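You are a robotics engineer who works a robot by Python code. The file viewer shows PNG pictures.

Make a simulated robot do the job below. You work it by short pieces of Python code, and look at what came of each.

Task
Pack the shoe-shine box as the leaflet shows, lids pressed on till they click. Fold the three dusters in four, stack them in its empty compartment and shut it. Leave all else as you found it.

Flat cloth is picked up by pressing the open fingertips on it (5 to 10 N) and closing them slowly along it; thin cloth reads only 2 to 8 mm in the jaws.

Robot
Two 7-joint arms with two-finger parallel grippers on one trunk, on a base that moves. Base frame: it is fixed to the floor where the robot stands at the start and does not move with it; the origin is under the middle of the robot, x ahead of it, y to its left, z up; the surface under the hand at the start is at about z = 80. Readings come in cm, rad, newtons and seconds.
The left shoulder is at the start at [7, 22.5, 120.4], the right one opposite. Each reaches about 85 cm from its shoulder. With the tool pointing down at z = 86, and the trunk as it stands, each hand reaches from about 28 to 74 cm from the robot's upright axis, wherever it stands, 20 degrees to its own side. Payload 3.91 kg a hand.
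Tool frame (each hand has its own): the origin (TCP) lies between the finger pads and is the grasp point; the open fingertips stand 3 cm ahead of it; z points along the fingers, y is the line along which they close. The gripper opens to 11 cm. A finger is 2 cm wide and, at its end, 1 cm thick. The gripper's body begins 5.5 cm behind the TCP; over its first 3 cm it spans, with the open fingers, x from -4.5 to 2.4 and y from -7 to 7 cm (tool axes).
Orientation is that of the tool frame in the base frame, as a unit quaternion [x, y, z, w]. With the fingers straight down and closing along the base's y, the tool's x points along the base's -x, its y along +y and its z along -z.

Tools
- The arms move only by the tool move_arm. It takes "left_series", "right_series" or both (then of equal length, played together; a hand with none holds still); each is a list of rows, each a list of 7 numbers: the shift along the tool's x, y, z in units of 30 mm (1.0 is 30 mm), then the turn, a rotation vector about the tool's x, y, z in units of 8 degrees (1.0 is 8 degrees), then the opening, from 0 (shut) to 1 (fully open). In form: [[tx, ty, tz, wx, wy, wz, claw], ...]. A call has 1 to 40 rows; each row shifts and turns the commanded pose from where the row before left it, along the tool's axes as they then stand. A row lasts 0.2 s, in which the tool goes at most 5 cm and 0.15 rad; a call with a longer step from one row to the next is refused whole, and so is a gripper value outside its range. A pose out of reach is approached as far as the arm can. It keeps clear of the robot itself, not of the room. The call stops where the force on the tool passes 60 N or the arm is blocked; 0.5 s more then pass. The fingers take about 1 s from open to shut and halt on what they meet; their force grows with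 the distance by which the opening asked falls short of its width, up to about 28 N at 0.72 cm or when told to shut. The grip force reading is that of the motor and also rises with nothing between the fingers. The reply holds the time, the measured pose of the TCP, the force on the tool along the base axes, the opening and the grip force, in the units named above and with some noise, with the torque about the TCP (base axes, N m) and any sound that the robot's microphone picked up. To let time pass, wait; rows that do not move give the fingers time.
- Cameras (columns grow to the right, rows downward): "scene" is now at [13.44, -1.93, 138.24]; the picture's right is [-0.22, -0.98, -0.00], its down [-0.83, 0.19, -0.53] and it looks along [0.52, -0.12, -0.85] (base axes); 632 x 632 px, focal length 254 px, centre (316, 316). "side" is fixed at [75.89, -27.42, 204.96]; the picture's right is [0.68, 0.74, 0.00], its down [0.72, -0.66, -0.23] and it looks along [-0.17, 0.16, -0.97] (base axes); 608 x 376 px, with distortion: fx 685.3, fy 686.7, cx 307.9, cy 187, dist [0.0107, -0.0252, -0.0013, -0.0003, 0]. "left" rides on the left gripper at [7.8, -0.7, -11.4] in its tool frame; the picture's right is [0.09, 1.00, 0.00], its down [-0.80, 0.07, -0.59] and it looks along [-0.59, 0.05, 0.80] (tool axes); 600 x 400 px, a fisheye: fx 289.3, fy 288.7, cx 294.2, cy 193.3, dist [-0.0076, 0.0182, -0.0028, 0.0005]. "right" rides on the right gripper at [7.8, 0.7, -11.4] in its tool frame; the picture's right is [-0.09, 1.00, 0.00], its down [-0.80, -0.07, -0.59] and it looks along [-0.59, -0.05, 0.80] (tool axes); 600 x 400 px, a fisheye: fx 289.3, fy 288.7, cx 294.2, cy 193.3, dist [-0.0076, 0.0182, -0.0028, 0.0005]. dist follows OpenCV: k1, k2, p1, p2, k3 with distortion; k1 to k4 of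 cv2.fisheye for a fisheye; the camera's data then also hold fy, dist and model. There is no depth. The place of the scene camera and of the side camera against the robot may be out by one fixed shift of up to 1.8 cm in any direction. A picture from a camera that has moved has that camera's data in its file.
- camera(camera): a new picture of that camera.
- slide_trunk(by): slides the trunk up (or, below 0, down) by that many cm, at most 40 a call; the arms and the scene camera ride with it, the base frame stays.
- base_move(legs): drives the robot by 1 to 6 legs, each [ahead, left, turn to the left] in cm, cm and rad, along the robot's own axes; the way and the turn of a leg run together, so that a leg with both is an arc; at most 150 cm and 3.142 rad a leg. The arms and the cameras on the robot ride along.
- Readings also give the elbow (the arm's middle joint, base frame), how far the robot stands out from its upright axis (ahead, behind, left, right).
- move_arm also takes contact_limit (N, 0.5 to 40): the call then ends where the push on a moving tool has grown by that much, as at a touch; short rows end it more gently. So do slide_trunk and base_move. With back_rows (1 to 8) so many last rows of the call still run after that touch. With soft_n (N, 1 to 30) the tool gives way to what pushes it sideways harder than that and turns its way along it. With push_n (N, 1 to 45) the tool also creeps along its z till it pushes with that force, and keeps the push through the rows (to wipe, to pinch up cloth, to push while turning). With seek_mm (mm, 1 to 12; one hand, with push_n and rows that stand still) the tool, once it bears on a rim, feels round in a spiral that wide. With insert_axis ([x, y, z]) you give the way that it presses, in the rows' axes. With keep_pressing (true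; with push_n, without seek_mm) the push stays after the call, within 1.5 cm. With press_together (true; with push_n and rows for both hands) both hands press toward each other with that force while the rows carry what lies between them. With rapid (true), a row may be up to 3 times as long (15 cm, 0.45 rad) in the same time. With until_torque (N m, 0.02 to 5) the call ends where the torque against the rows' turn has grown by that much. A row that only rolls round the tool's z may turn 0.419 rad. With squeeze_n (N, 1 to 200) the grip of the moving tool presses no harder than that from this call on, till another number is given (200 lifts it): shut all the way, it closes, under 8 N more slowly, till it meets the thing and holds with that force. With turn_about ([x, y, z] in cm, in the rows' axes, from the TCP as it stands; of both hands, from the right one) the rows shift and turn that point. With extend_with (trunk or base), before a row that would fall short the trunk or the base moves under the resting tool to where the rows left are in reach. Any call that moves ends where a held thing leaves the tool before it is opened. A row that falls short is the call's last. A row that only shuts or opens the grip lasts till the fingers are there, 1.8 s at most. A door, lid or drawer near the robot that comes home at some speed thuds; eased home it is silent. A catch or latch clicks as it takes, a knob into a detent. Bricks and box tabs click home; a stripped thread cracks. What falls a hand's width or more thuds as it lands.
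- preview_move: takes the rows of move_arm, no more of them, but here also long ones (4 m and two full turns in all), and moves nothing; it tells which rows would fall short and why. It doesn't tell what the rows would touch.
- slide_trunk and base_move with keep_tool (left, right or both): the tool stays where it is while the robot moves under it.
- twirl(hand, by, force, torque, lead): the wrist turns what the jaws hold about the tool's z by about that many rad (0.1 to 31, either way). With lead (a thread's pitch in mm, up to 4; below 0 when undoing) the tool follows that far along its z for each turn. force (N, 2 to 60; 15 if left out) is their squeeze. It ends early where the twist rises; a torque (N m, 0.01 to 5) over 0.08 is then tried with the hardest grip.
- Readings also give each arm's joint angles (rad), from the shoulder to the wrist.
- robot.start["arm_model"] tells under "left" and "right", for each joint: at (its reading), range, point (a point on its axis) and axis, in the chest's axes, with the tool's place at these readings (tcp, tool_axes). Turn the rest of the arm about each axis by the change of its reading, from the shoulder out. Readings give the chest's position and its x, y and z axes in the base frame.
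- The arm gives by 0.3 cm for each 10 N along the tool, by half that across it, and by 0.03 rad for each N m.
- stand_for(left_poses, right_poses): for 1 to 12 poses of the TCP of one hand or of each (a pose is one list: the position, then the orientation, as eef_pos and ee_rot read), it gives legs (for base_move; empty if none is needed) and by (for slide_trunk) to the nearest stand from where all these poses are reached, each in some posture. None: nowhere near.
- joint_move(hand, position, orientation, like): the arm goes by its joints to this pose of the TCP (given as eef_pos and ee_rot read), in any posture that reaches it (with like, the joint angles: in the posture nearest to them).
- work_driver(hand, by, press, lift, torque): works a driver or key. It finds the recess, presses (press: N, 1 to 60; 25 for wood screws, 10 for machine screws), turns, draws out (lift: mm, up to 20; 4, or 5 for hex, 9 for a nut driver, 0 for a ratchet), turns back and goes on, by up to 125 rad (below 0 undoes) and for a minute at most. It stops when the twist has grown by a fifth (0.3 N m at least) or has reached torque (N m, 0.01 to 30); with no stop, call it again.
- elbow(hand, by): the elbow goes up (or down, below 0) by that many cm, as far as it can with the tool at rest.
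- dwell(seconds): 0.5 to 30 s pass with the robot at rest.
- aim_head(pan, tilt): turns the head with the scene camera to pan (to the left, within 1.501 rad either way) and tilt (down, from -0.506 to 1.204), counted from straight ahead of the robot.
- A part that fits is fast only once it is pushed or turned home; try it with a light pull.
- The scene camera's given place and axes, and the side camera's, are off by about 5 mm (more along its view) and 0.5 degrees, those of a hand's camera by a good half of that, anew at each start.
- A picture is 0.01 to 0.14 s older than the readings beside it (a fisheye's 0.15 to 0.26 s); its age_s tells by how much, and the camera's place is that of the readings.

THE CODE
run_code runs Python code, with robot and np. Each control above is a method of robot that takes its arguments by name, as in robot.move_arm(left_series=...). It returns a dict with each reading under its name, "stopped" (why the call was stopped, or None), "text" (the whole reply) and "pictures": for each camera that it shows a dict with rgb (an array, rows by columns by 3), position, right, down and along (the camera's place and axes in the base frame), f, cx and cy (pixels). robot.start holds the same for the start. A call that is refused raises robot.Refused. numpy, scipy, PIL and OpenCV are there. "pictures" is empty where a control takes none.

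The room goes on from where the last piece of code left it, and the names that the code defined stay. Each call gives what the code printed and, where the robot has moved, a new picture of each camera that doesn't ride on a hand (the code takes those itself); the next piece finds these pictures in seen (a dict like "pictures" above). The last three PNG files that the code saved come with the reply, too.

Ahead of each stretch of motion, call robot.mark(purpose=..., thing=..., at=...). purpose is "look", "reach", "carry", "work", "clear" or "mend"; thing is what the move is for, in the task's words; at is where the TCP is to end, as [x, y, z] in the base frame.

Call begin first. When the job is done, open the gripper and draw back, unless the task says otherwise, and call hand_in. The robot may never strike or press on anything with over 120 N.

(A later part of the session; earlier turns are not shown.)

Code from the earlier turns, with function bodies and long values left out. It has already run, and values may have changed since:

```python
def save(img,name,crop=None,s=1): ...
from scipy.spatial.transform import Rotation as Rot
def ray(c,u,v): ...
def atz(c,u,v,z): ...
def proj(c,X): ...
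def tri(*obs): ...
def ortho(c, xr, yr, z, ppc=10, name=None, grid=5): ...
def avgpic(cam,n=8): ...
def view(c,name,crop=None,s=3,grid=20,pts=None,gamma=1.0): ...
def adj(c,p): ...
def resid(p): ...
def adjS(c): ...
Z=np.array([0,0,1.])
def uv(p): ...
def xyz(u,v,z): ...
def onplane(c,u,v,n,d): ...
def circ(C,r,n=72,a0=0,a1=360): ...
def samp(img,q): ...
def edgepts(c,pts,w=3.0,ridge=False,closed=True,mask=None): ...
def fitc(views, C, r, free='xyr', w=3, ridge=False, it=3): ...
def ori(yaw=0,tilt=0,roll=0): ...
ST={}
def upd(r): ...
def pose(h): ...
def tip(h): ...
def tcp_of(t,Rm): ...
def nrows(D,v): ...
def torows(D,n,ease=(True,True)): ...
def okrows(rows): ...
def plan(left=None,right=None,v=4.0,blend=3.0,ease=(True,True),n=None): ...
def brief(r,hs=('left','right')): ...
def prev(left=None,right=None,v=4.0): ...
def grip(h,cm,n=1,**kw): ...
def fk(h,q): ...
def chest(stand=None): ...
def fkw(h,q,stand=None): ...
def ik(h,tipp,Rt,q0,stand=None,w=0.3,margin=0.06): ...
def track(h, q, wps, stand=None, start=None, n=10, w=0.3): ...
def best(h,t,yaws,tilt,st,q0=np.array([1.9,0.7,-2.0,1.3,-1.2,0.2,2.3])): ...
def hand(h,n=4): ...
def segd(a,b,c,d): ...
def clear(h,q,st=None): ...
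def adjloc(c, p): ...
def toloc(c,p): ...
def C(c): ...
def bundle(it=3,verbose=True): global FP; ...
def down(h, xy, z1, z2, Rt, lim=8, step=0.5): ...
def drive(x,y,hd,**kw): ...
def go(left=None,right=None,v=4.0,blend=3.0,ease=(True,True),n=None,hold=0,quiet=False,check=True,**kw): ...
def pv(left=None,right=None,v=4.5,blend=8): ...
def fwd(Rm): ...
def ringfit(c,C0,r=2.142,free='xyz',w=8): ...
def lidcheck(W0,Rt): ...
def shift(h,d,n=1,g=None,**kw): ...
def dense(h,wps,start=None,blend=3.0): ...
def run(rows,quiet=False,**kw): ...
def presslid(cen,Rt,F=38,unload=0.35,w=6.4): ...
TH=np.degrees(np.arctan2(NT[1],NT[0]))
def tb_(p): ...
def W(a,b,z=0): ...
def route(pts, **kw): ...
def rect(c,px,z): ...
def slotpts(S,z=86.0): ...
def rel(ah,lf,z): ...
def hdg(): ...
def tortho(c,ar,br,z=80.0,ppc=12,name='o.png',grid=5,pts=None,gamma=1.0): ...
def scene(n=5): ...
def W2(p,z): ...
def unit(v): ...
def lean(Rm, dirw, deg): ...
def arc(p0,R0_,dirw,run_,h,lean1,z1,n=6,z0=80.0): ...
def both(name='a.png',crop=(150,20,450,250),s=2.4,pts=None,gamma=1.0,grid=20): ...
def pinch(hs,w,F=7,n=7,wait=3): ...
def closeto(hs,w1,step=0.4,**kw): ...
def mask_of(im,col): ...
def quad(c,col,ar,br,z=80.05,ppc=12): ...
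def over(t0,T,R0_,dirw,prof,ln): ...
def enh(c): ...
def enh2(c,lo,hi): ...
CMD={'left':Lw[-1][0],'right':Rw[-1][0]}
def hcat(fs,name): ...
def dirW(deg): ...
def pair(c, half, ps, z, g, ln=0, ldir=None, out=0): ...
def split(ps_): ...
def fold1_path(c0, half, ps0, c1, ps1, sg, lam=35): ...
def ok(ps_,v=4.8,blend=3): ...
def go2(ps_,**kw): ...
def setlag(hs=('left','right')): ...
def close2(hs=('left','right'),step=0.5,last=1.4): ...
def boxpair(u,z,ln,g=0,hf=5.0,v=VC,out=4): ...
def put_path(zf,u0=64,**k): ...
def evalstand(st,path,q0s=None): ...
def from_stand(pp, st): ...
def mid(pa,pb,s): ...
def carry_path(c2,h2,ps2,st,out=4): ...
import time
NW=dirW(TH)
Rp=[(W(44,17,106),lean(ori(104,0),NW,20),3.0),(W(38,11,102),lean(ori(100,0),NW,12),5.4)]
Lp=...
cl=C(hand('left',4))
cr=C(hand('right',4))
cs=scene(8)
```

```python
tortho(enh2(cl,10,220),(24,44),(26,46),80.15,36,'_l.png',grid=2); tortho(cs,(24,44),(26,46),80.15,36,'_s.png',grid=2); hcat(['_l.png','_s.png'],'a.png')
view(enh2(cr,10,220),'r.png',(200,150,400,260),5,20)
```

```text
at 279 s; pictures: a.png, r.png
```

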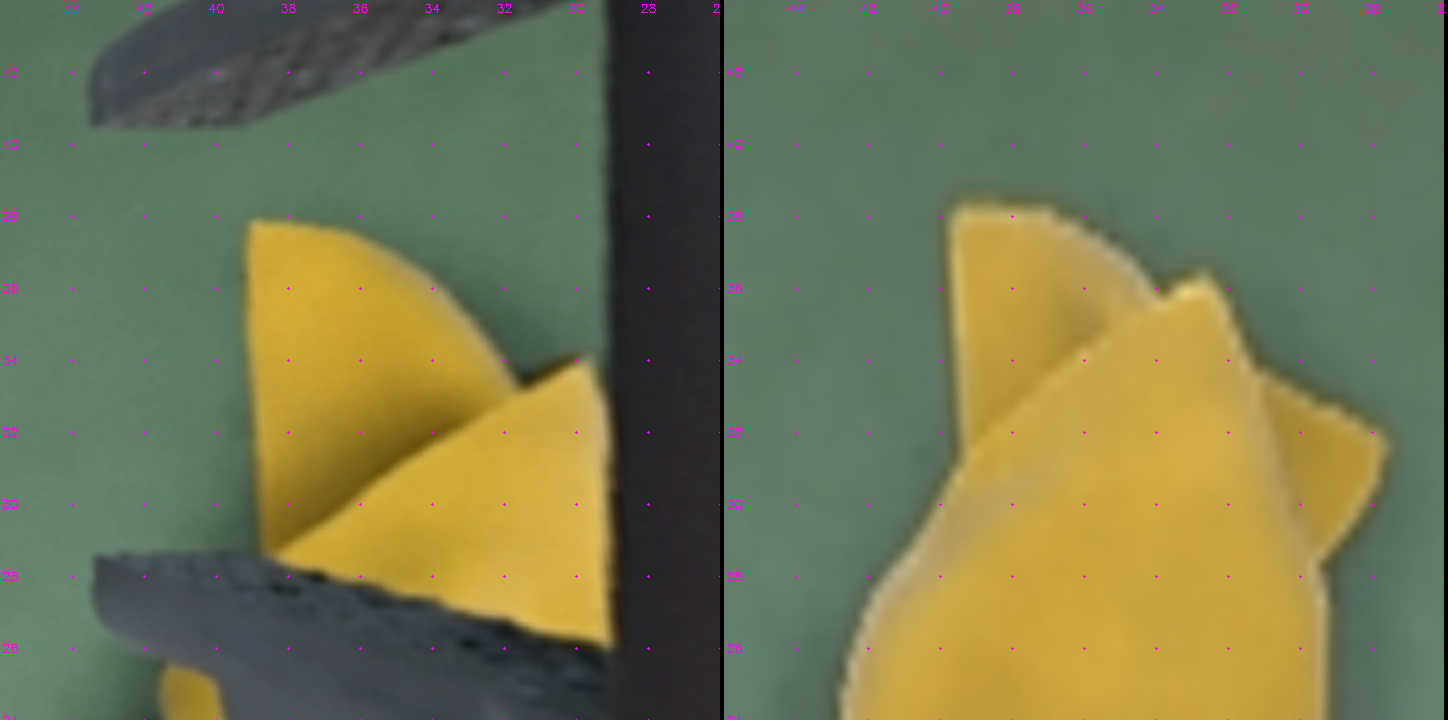

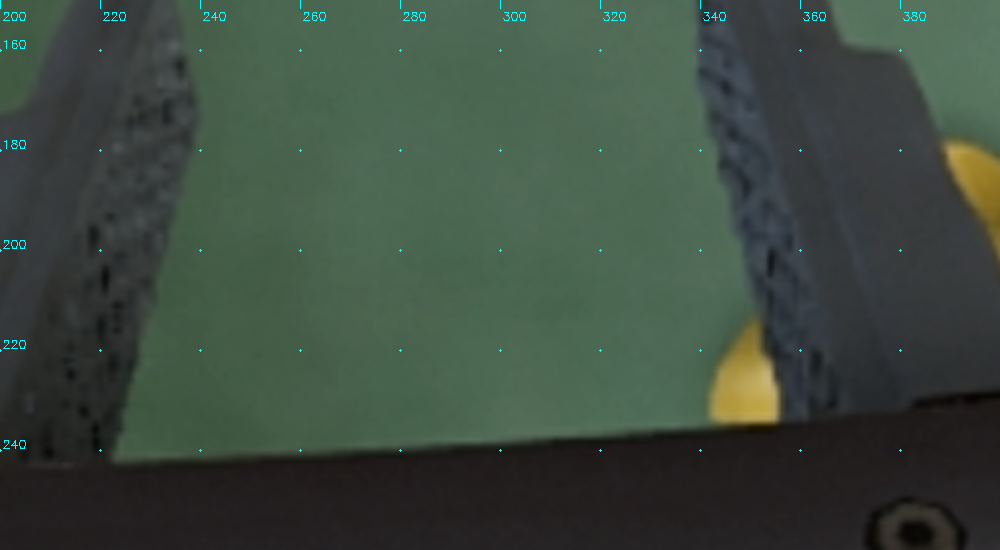

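```python
RA=ori(TH+1.5-90,0); pA=W(34.85,37.85,79.93)
HANG=[(W(35,38.5,92),RA,0),(W(39,40,108),lean(RA,NW,22),0),(W(42,42,123),lean(RA,NW,45),0)]
pv([(pA+Z*3,RA,4.6),(pA,RA,4.6)]+HANG,None,v=4.5,blend=2)
robot.mark(purpose='mend',thing='yellow duster (corner)',at=list(tcp_of(pA,RA)))
go(left=[(pA+Z*5,RA,4.6),(pA,RA,4.6)],v=3,blend=3)
CMD['left']=pA
close2(('left',))
cl=C(hand('left',3)); view(cl,'a.png',(170,40,430,250),3.2)
```

```text
17 every row is in reach
left tip [40.63 48.57 80.17] z [-0.    0.01 -1.  ] F [0.6, -1.1, 8.9] M [0.25, 0.26, -0.05] w 4.61 g 0.0 elb [18.5, 62.2, 123.4]
t 281.7 stopped None ["left joints allow a turn about the tool's z of: [4.363, -2.094]"]
left tip [40.61 48.54 80.17] z [ 0.    0.01 -1.  ] F [-0.4, 0.3, 9.7] M [-0.16, 0.26, -0.14] w 0.44 g 3.3 elb [18.4, 62.4, 123.4]
t 289.6 stopped None ["left joints allow a turn about the tool's z of: [4.363, -2.094]"]
at 290 s; pictures: scene, side, a.png
```

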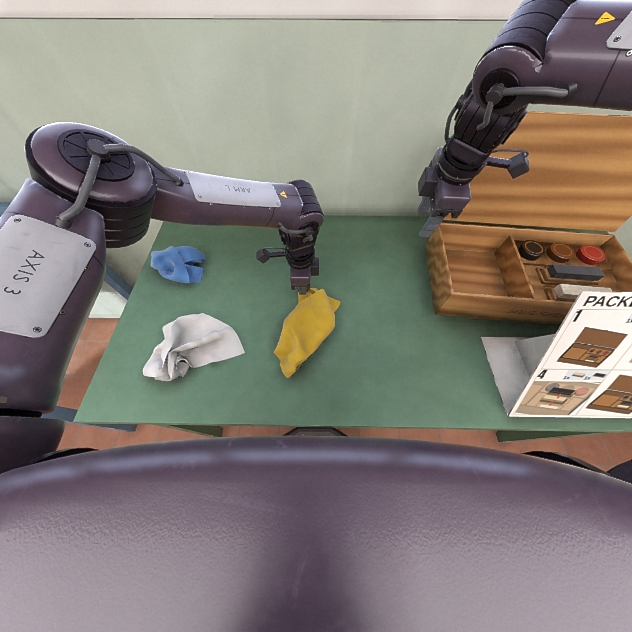

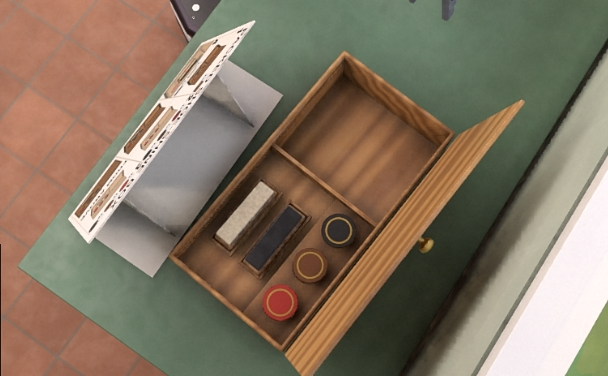

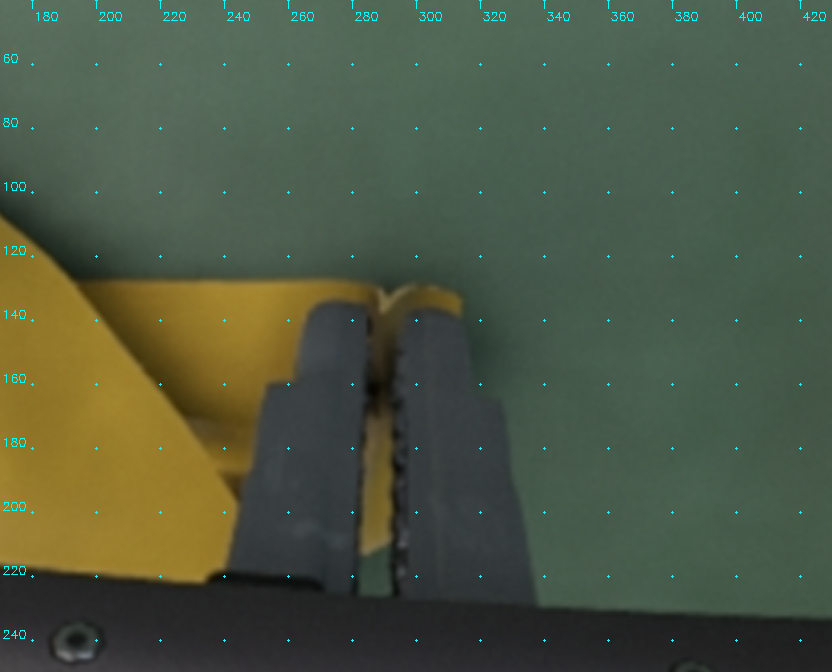

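```python
setlag(('left',))
go(left=[(pA+Z*1.0,RA,0)],n=3,ease=(False,False))
go(left=HANG,v=3.0,blend=6,hold=3)
cl=C(hand('left',3)); cr=C(hand('right',3)); cs=scene(8)
view(cs,'s.png',(220,90,400,290),5,20)
view(enh2(cr,10,220),'r.png',(100,0,500,400),2.5,20)
view(enh2(cl,10,220),'l.png',(0,0,400,300),2.5,20)
```

```text
left tip [40.64 48.54 80.88] z [-0.   -0.01 -1.  ] F [-0.4, -0.6, 1.2] M [0.22, 0.02, 0.01] w 0.26 g 27.7 elb [18.3, 62.6, 123.8]
t 290.8 stopped None ["left joints allow a turn about the tool's z of: [4.363, -2.094]"]
left tip [ 46.29  54.37 123.06] z [ 0.69  0.17 -0.71] F [0.1, -0.6, 3.7] M [0.22, 0.49, 0.02] w 0.26 g 28.3 elb [4.7, 69.31, 143.5]
t 295.0 stopped None ["left joints allow a turn about the tool's z of: [4.538, -1.745]"]
at 295 s; pictures: scene, side, s.png, r.png, l.png
```

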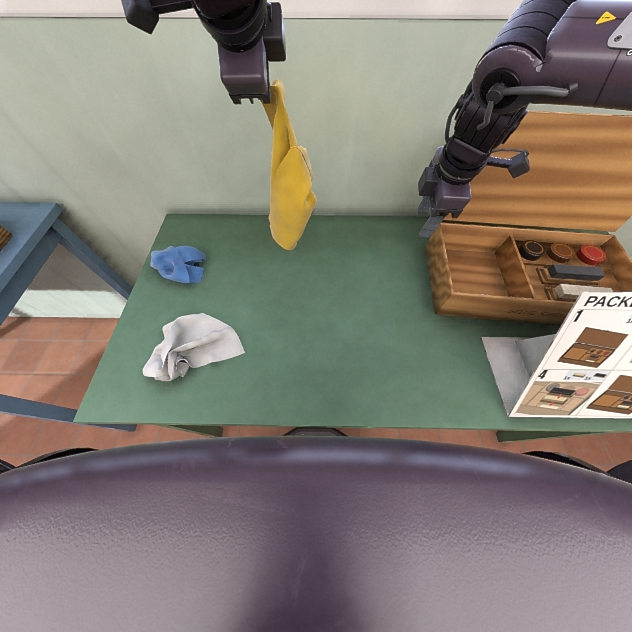

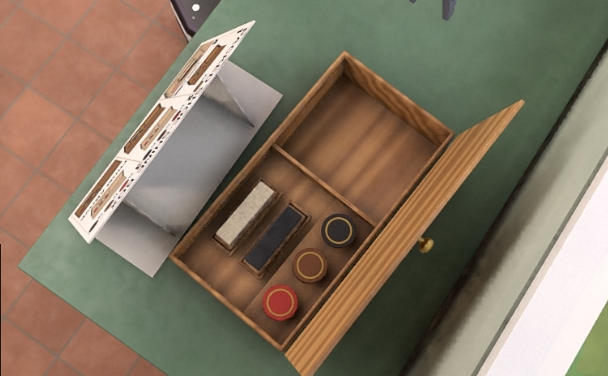

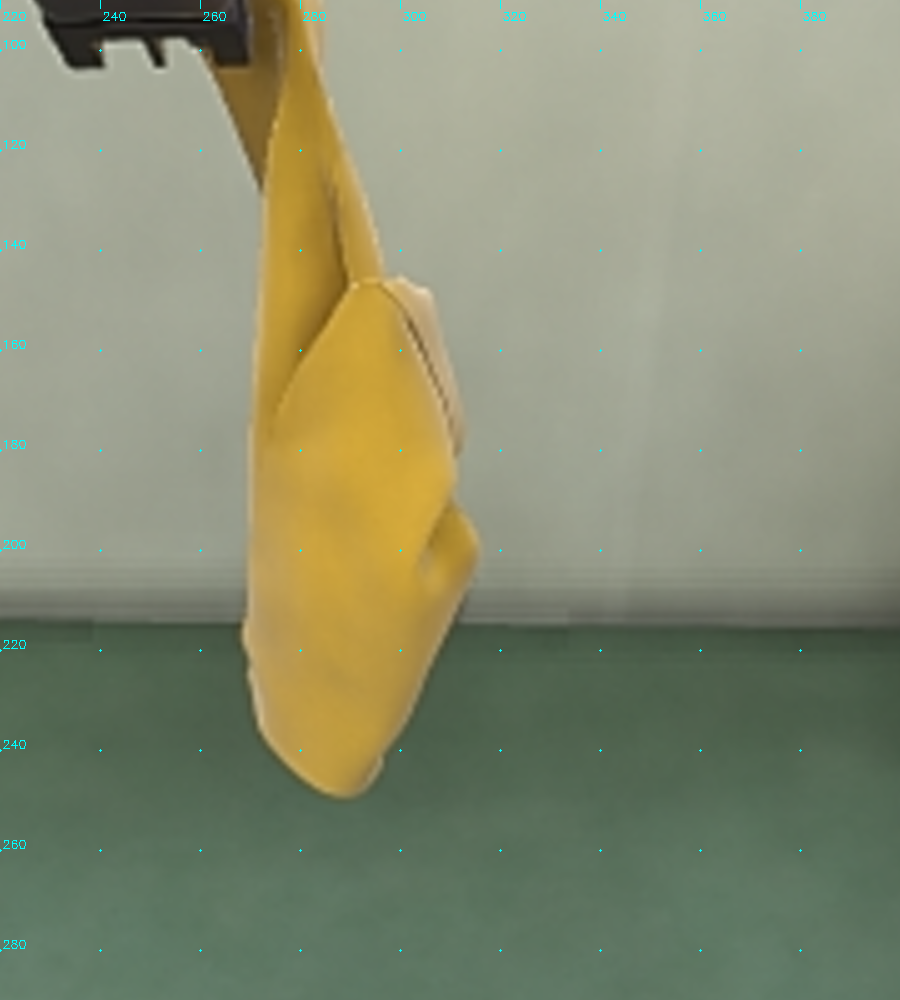

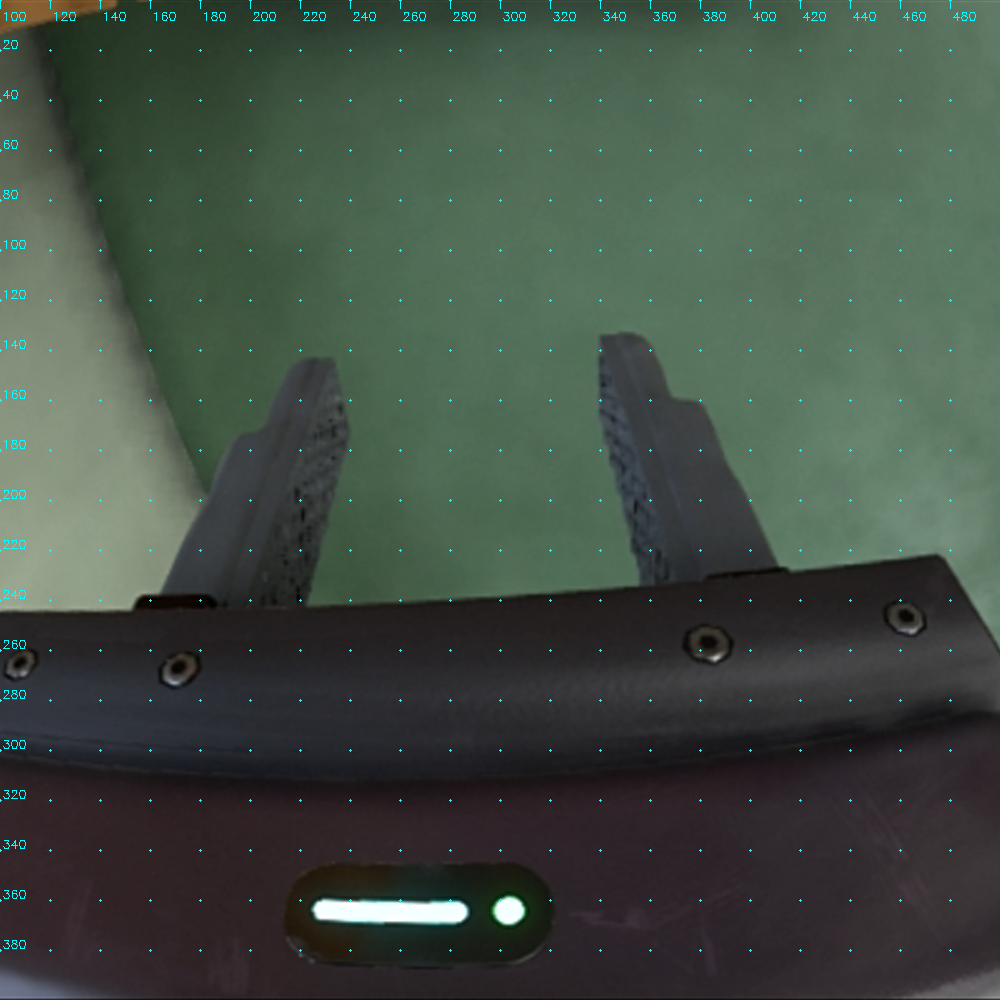

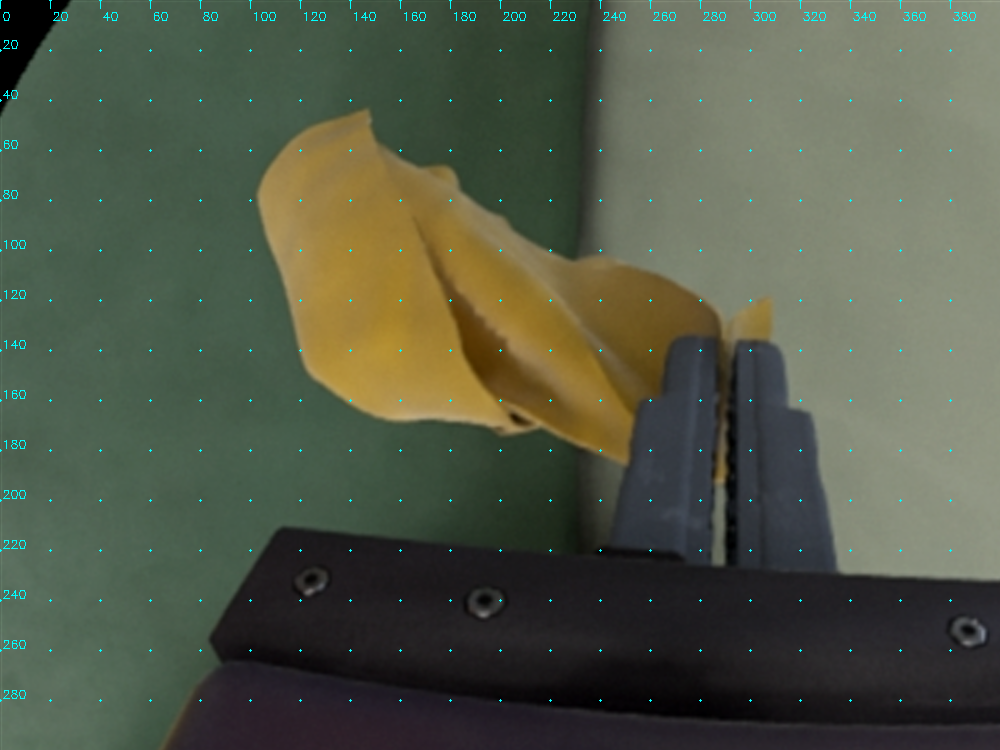

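```python
def wrows(h,ds,g=0):
    p,Rm=pose(h); return [[*map(float,Rm.T@np.asarray(d,float)/3),0,0,0,g] for d in ds]
S=[Z*-7,Z*14*0+Z*10,Z*-14,Z*14,Z*-14,Z*14,Z*-14,Z*11,Z*0,Z*0,Z*0]
rows=wrows('left',S); print(robot.preview_move(left_series=rows)['text'][:200], np.cumsum([s[2] for s in S]))
robot.mark(purpose='mend',thing='yellow duster (shake it open)',at=list(pose('left')[0]))
run({'left_series':rows},rapid=True)
cl=C(hand('left',3)); cs=scene(8)
view(cs,'s.png',(220,90,400,290),5,20)
view(enh2(cl,10,220),'l.png',(0,0,400,300),2.5,20)
```

```text
every row is in reach [ -7.   3. -11.   3. -11.   3. -11.   0.   0.   0.   0.]
left tip [ 46.26  54.31 123.1 ] z [ 0.69  0.16 -0.7 ] F [-2.2, -2.1, 1.2] M [0.27, 0.11, -0.09] w 0.24 g 28.3 elb [4.7, 69.2, 143.5]
t 299.3 stopped None ["left joints allow a turn about the tool's z of: [4.538, -1.745]"]
at 300 s; pictures: scene, side, s.png, l.png
```

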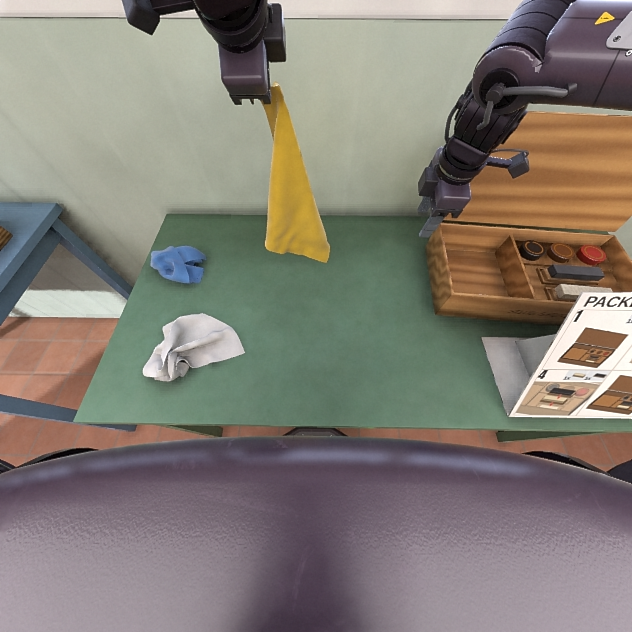

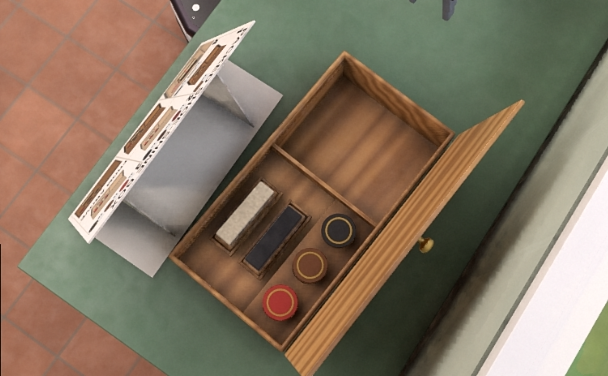

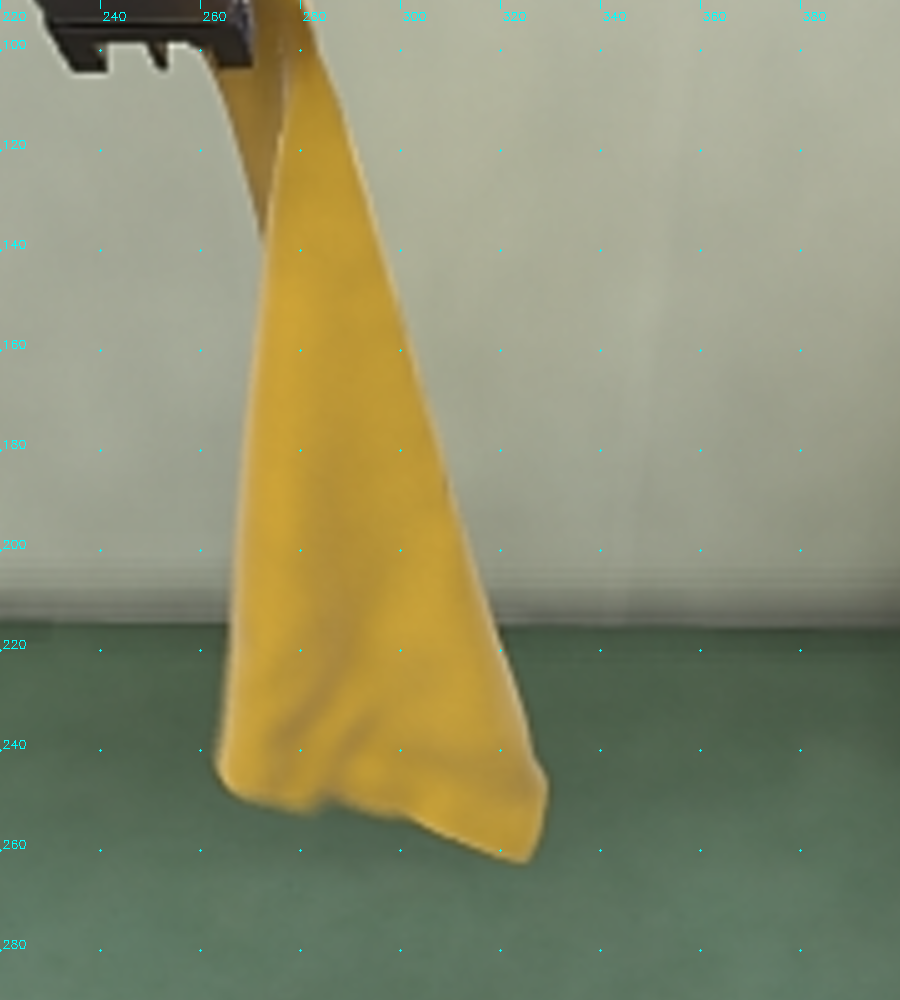

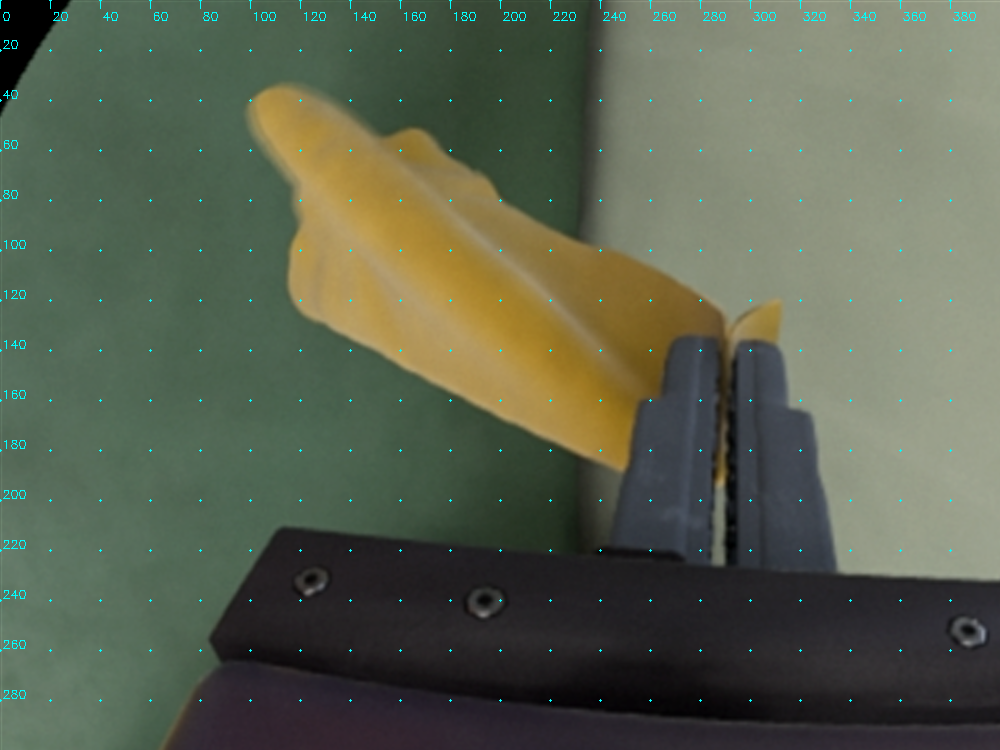

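```python
EW=dirW(TH+90)
def rlevel(az,pitch=85):
    # right hand, fingers pointing along azimuth az (deg, world), pitched up from straight down by pitch; camera on the lower side
    return lean(ori(az,0),dirW(az),pitch)
Rh=rlevel(TH+75,80)
Rp=[(W(37,18,101),lean(ori(TH+82,0),dirW(TH+75),45),4.5),(W(36,23,99),Rh,4.5)]
pv(None,Rp,v=3,blend=3)
for t,R_,g in Rp:
    print(tb_(t-R_[:,2]*29),(t-R_[:,2]*29)[2], 'cam',(t+R_@np.array([7.8,0.7,-14.4]))[2])
```

```text
17 every row is in reach
[ 31.69  -1.81 121.51] 121.50609665440987 cam 105.64769370885163
[ 28.61  -4.59 104.04] 104.03579715234099 cam 93.81903328490858
at 302 s; pictures: scene, side
```

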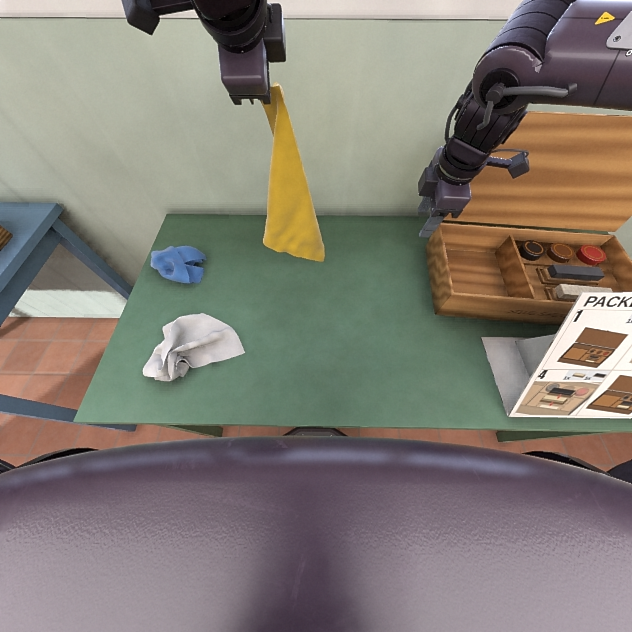

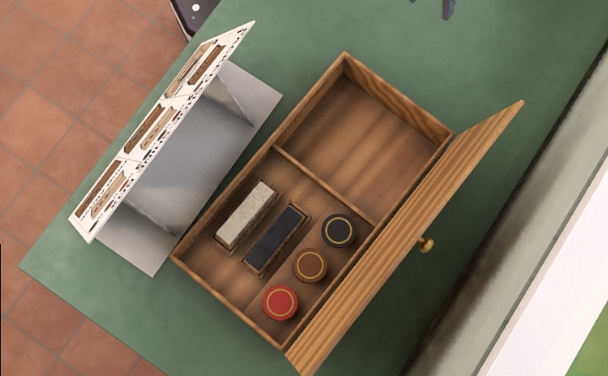

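```python
cl=C(hand('left',4)); cs=scene(4)
t=tip('left'); pts=[t-Z*k for k in (0,10,20,30,40)]
view(cs,'s.png',(230,70,370,290),5,10,pts)
view(enh2(cl,10,220),'l.png',(70,0,330,220),4,10,pts)
sd=avgpic('side',4); view(sd,'d.png',(380,0,608,60),4,0)
print(proj(sd,np.array(pts)))
```

```text
[[ 589.27 -205.42]
 [ 564.1  -155.19]
 [ 542.94 -113.08]
 [ 524.95  -77.34]
 [ 509.5   -46.65]]
at 303 s; pictures: s.png, l.png, d.png
```

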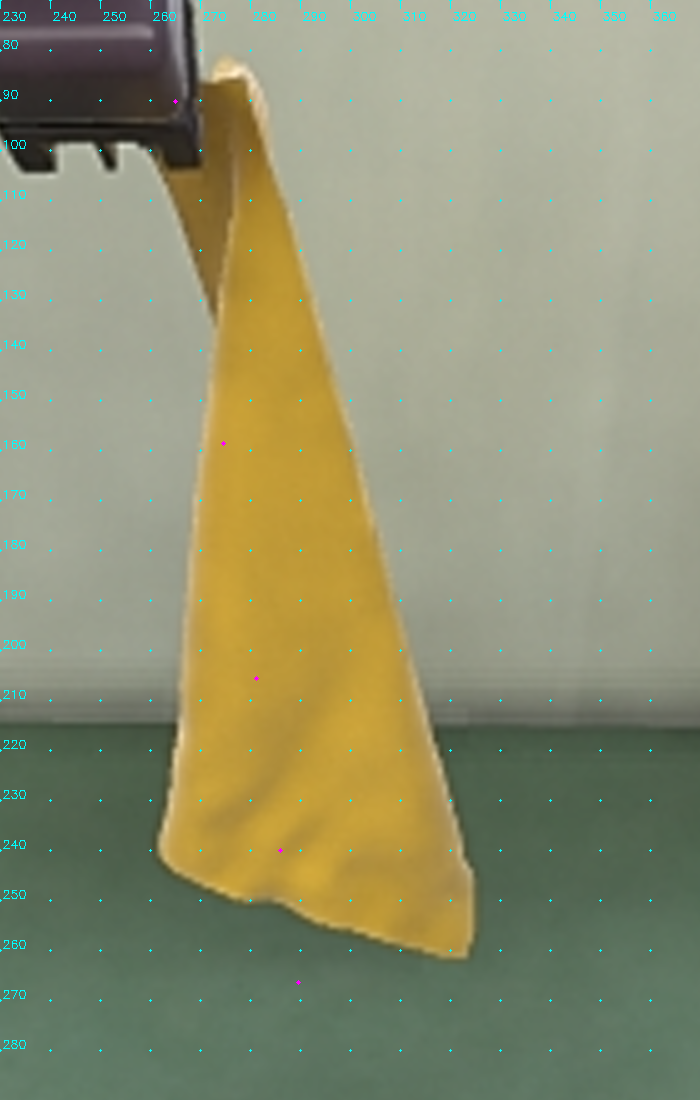

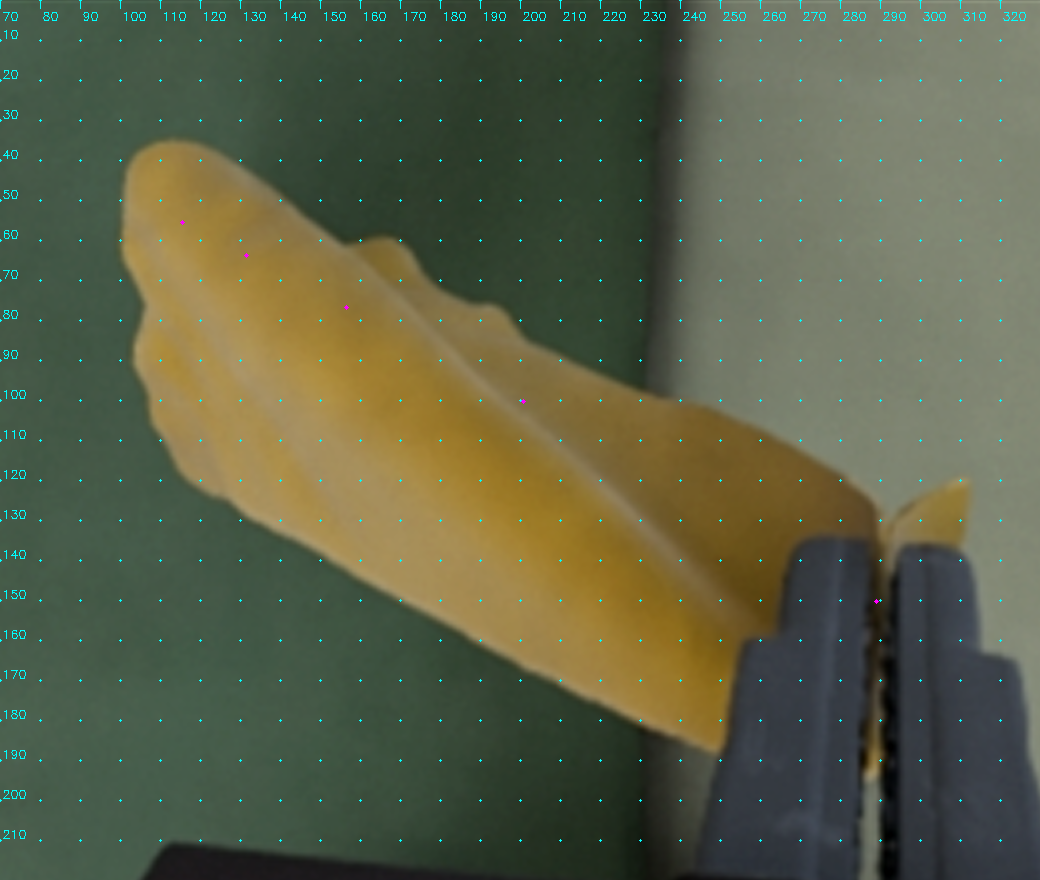

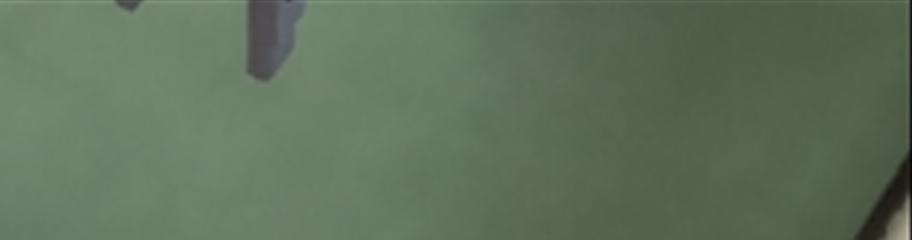

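```python
def obst():
    P_=[]
    for s in np.linspace(0,1,8):
        for b_ in np.linspace(-8.8,-51,12): P_.append(W(2+14.6*s,b_,80+26.4*s))
    n1=len(P_)
    for s in np.linspace(0,1,8):
        for v in np.linspace(5.5,-42.3,14): P_.append(xyz(68.4+4.4*s,v,90+24.7*s))
    n2=len(P_)
    for v in np.linspace(5.5,-42.3,20): P_+= [xyz(43.7,v,89.4),xyz(68.4,v,89.4)]
    for u in np.linspace(43.7,68.4,12): P_+= [xyz(u,5.5,89.4),xyz(u,-42.3,89.4)]
    return np.array(P_),n1,n2
OB,_n1,_n2=obst()
def segd(P_,a,b):
    d=b-a; s=np.clip((P_-a)@d/(d@d),0,1); return np.linalg.norm(P_-(a+s[:,None]*d),axis=1)
def clearance(h,wps,st=None):
    q=np.array(ST[h+'_joint angles']); out=[]
    for (q_,e),wp in zip(track(h,q,[(w[0],w[1]) for w in wps],st,n=5),wps):
        p,Rm,pts=fkw(h,q_,st); cam=p+Rm@np.array([7.8,0,-11.4])
        D=np.min([segd(OB,pts[1],pts[3])-7,segd(OB,pts[3],pts[4])-6,segd(OB,pts[4],pts[6])-6,segd(OB,pts[6],p-5.5*Rm[:,2])-7.5,np.linalg.norm(OB-cam,axis=1)-3],0)
        out.append('err %.1f leaflet %.0f lid %.0f box %.0f elbow %s wristz %.0f camz %.0f q %s'%(e,D[:_n1].min(),D[_n1:_n2].min(),D[_n2:].min(),np.r_[tb_(pts[3])[:2],pts[3][2]].round(0),pts[4][2],cam[2],q_.round(1)))
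    print('\n'.join(out))
for az,tp in ((45,(33,28,97)),(45,(40,35,96)),(60,(36,30,97)),(60,(40,36,96)),(30,(40,35,96)),(75,(40,38,96))):
    Rp=[(W(38,19,101),lean(ori(TH+(90+az)/2,0),dirW(TH+az),40),4.5),(W(*tp),rlevel(TH+az,80),4.5)]
    print(az,tp); pv(None,Rp,v=3,blend=3); clearance('right',Rp)
```

```text
45 (33, 28, 97)
18 every row is in reach
err 0.0 leaflet 14 lid 19 box 15 elbow [  3. -13. 128.] wristz 124 camz 107 q [ 2.   1.  -2.1  1.9 -0.7  0.1  1.3]
err 0.0 leaflet 4 lid 28 box 12 elbow [  2. -14. 118.] wristz 102 camz 92 q [ 1.4  1.1 -2.1  2.1  0.5 -0.2  1.2]
45 (40, 35, 96)
18 every row is in reach
err 0.0 leaflet 14 lid 19 box 15 elbow [  3. -13. 128.] wristz 124 camz 107 q [ 2.   1.  -2.1  1.9 -0.7  0.1  1.3]
err 0.0 leaflet 3 lid 28 box 12 elbow [  9.  -8. 116.] wristz 101 camz 91 q [ 1.3  0.8 -2.   1.8  0.4 -0.2  1.3]
60 (36, 30, 97)
18 every row is in reach
err 0.0 leaflet 14 lid 18 box 15 elbow [  4. -13. 128.] wristz 123 camz 107 q [ 2.   1.  -2.   1.8 -0.7  0.3  1.2]
err 0.0 leaflet 2 lid 24 box 9 elbow [  4. -13. 117.] wristz 103 camz 92 q [ 1.3  1.  -2.   1.8  0.3  0.2  1.3]
60 (40, 36, 96)
18 every row is in reach
err 0.0 leaflet 14 lid 18 box 15 elbow [  4. -13. 128.] wristz 123 camz 107 q [ 2.   1.  -2.   1.8 -0.7  0.3  1.2]
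err 0.0 leaflet 2 lid 24 box 10 elbow [  9.  -8. 115.] wristz 101 camz 91 q [ 1.3  0.8 -1.9  1.6  0.3  0.1  1.3]
30 (40, 35, 96)
19 every row is in reach
err 0.0 leaflet 16 lid 21 box 16 elbow [  4. -12. 129.] wristz 124 camz 108 q [ 2.   1.  -2.1  2.  -0.7 -0.1  1.5]
err 0.0 leaflet 5 lid 30 box 15 elbow [ 12.  -5. 116.] wristz 100 camz 91 q [ 1.4  0.6 -2.1  1.8  0.6 -0.6  1.3]
75 (40, 38, 96)
17 every row is in reach
err 0.0 leaflet 14 lid 16 box 15 elbow [  6. -11. 128.] wristz 124 camz 107 q [ 1.9  0.9 -2.   1.6 -0.8  0.6  1. ]
err 0.0 leaflet 2 lid 22 box 10 elbow [ 10.  -6. 113.] wristz 102 camz 91 q [ 1.2  0.7 -1.7  1.4  0.1  0.5  1.2]
at 303 s; pictures: scene, side
```

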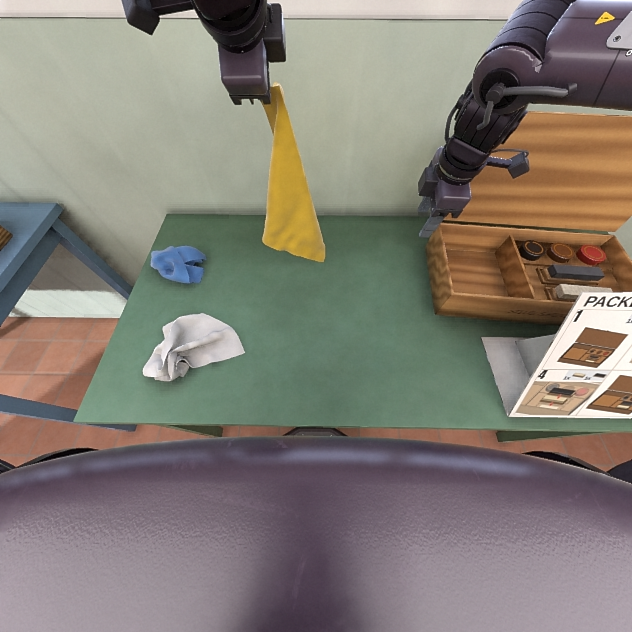

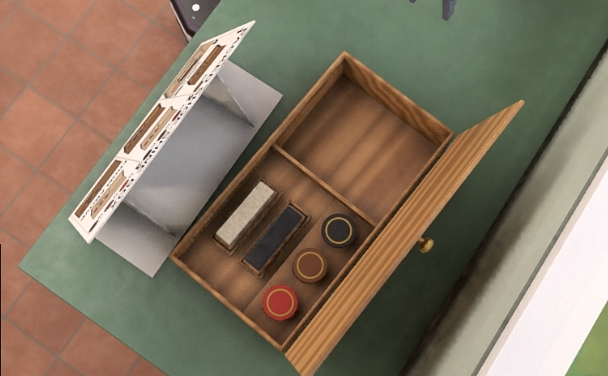

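```python
robot.mark(purpose='reach',thing='yellow duster (second corner)',at=list(W(38,33,106)))
r=upd(robot.slide_trunk(by=10)); brief(r)
Rl0=pose('left')[1]; tl0=tip('left')
def rollz(Rm,deg): return Rm@Rot.from_euler('z',deg,degrees=True).as_matrix()
Lp=[(tl0,rollz(Rl0,50),0),(tl0,rollz(Rl0,100),0)]
Rp=[(W(35,19,111),lean(ori(TH+70,0),dirW(TH+50),40),4.5),(W(31,25,107),rlevel(TH+50,80),4.5)]
clearance('right',Rp)
go(left=Lp,right=Rp,v=3,blend=3,hold=3)
cl=C(hand('left',3)); cr=C(hand('right',3)); cs=scene(4)
view(cs,'s.png',(220,70,380,290),5,10)
view(enh2(cr,10,220),'r.png',(130,0,450,260),3.6,20)
```

```text
left tip [ 46.33  54.4  132.96] z [ 0.69  0.17 -0.71] F [-0.1, -1.2, 2.2] M [0.08, 0.39, 0.07] w 0.24 g 27.4 elb [4.7, 69.2, 153.5]
right tip [ 50.02  23.21 111.91] z [ 0.2   0.05 -0.98] F [-0.8, 0.1, 0.9] M [0.02, -0.03, 0.0] w 5.41 g 0.1 elb [24.5, 0.2, 145.5]
t 305.1 stopped None []
err 0.0 leaflet 18 lid 23 box 24 elbow [  2. -14. 138.] wristz 133 camz 117 q [ 2.   1.1 -2.1  2.  -0.7  0.1  1.3]
err 0.0 leaflet 8 lid 28 box 15 elbow [ -1. -16. 129.] wristz 112 camz 102 q [ 1.5  1.2 -2.2  2.1  0.5  0.   1.2]
left tip [ 46.26  54.3  133.05] z [ 0.69  0.17 -0.7 ] F [-1.0, 0.0, 3.5] M [0.02, 0.33, 0.09] w 0.24 g 28.4 elb [2.9, 67.4, 155.7]
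right tip [ 39.68  35.19 107.09] z [ 0.44  0.88 -0.17] F [0.8, 2.1, 0.7] M [-0.24, -0.19, 0.05] w 4.51 g 0.1 elb [17.8, -12.6, 128.8]
t 310.2 stopped None ["left joints allow a turn about the tool's z of: [2.793, -3.491]", "right joints allow a turn about the tool's z of: [1.92, -4.189]"]
at 310 s; pictures: scene, side, s.png, r.png
```

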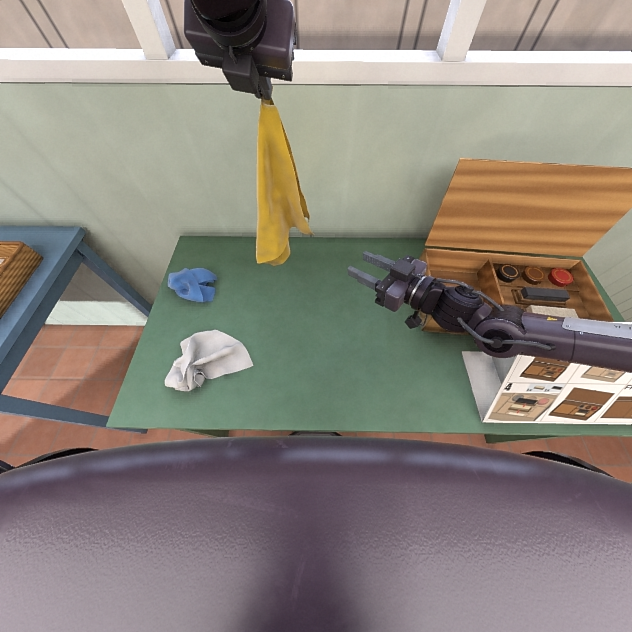

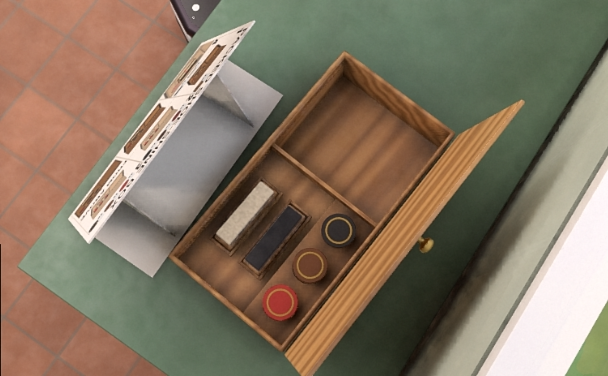

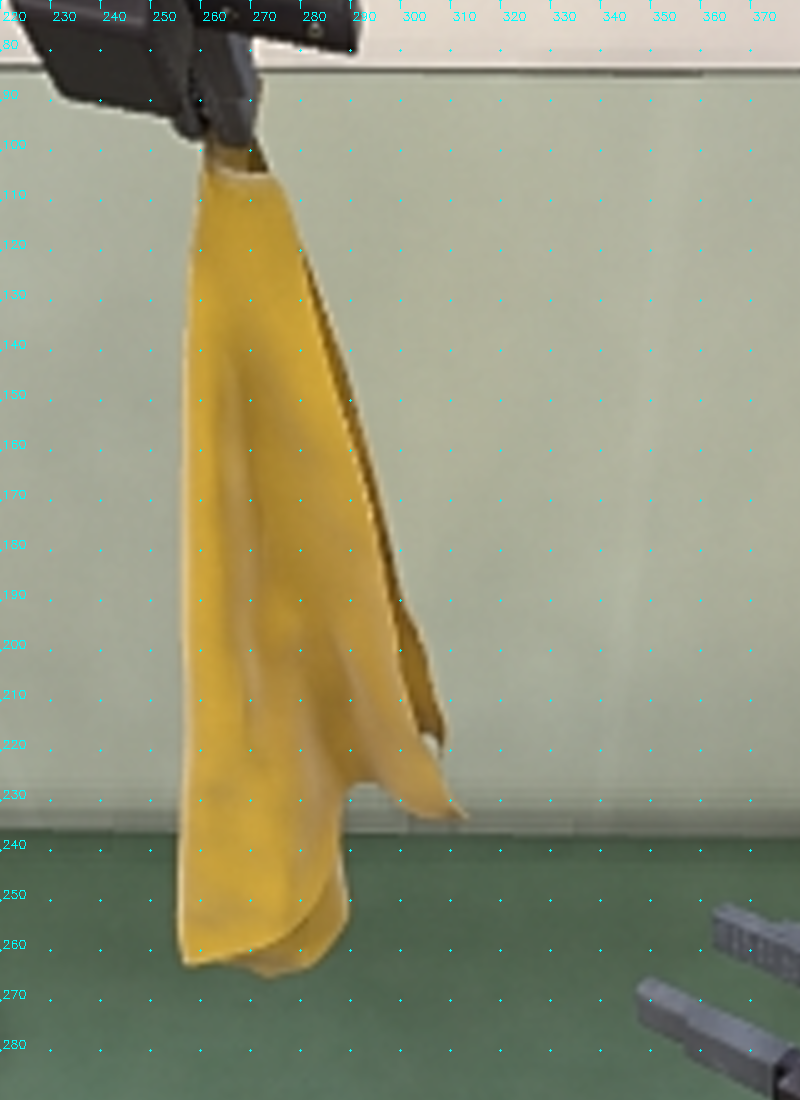

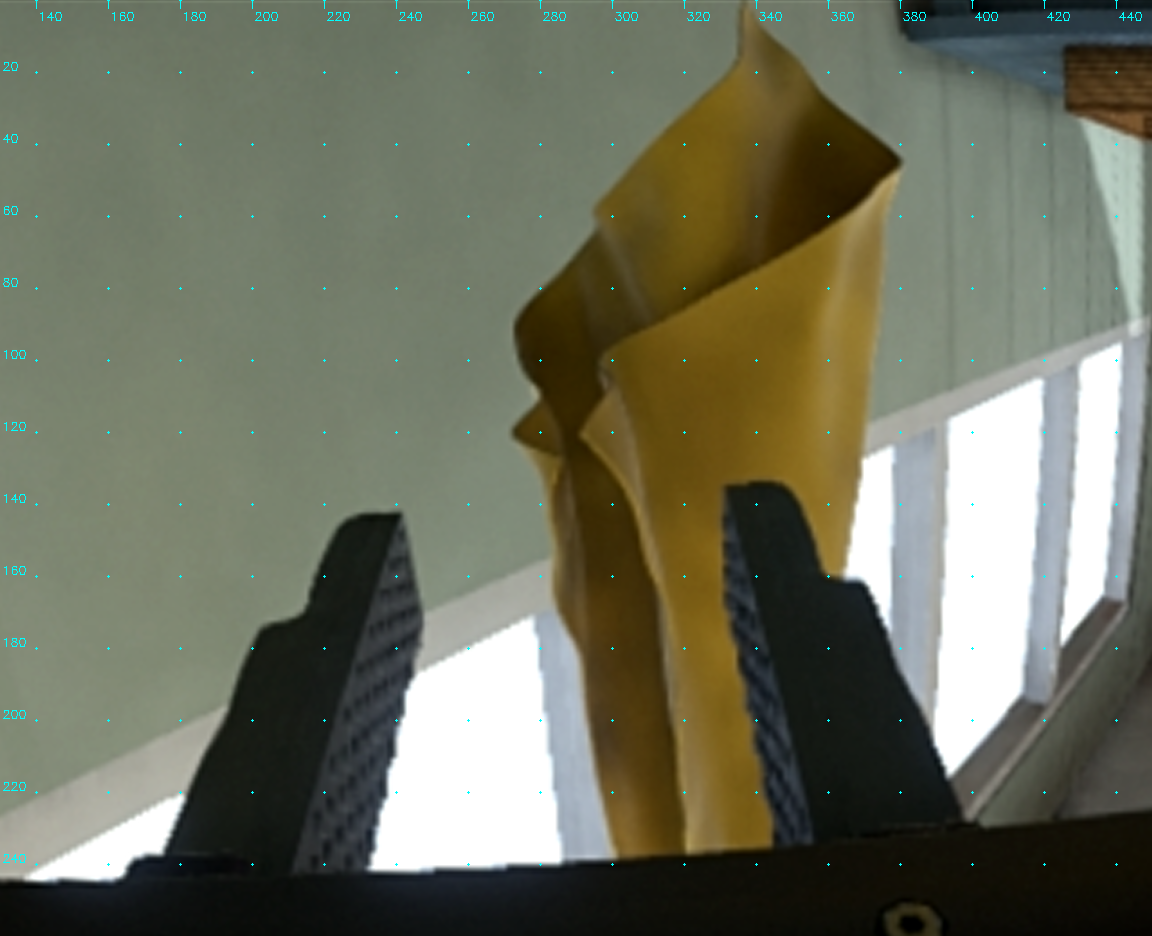

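```python
time.sleep(2.0)
cr=C(hand('right',3)); cs=scene(3); cl=C(hand('left',3))
view(cs,'_s.png',(275,170,325,245),10,5); view(enh2(cr,0,170),'_r.png',(255,75,335,175),7.5,5); hcat(['_s.png','_r.png'],'a.png')
view(enh2(cl,10,220),'l.png',(100,0,500,260),2.5,20)
cr2=C(hand('right',1)); print(np.abs(cr2['rgb'][60:180,260:380].astype(int)-cr['rgb'][60:180,260:380]).mean())
```

```text
3.2464583333333334
at 312 s; pictures: a.png, l.png
```

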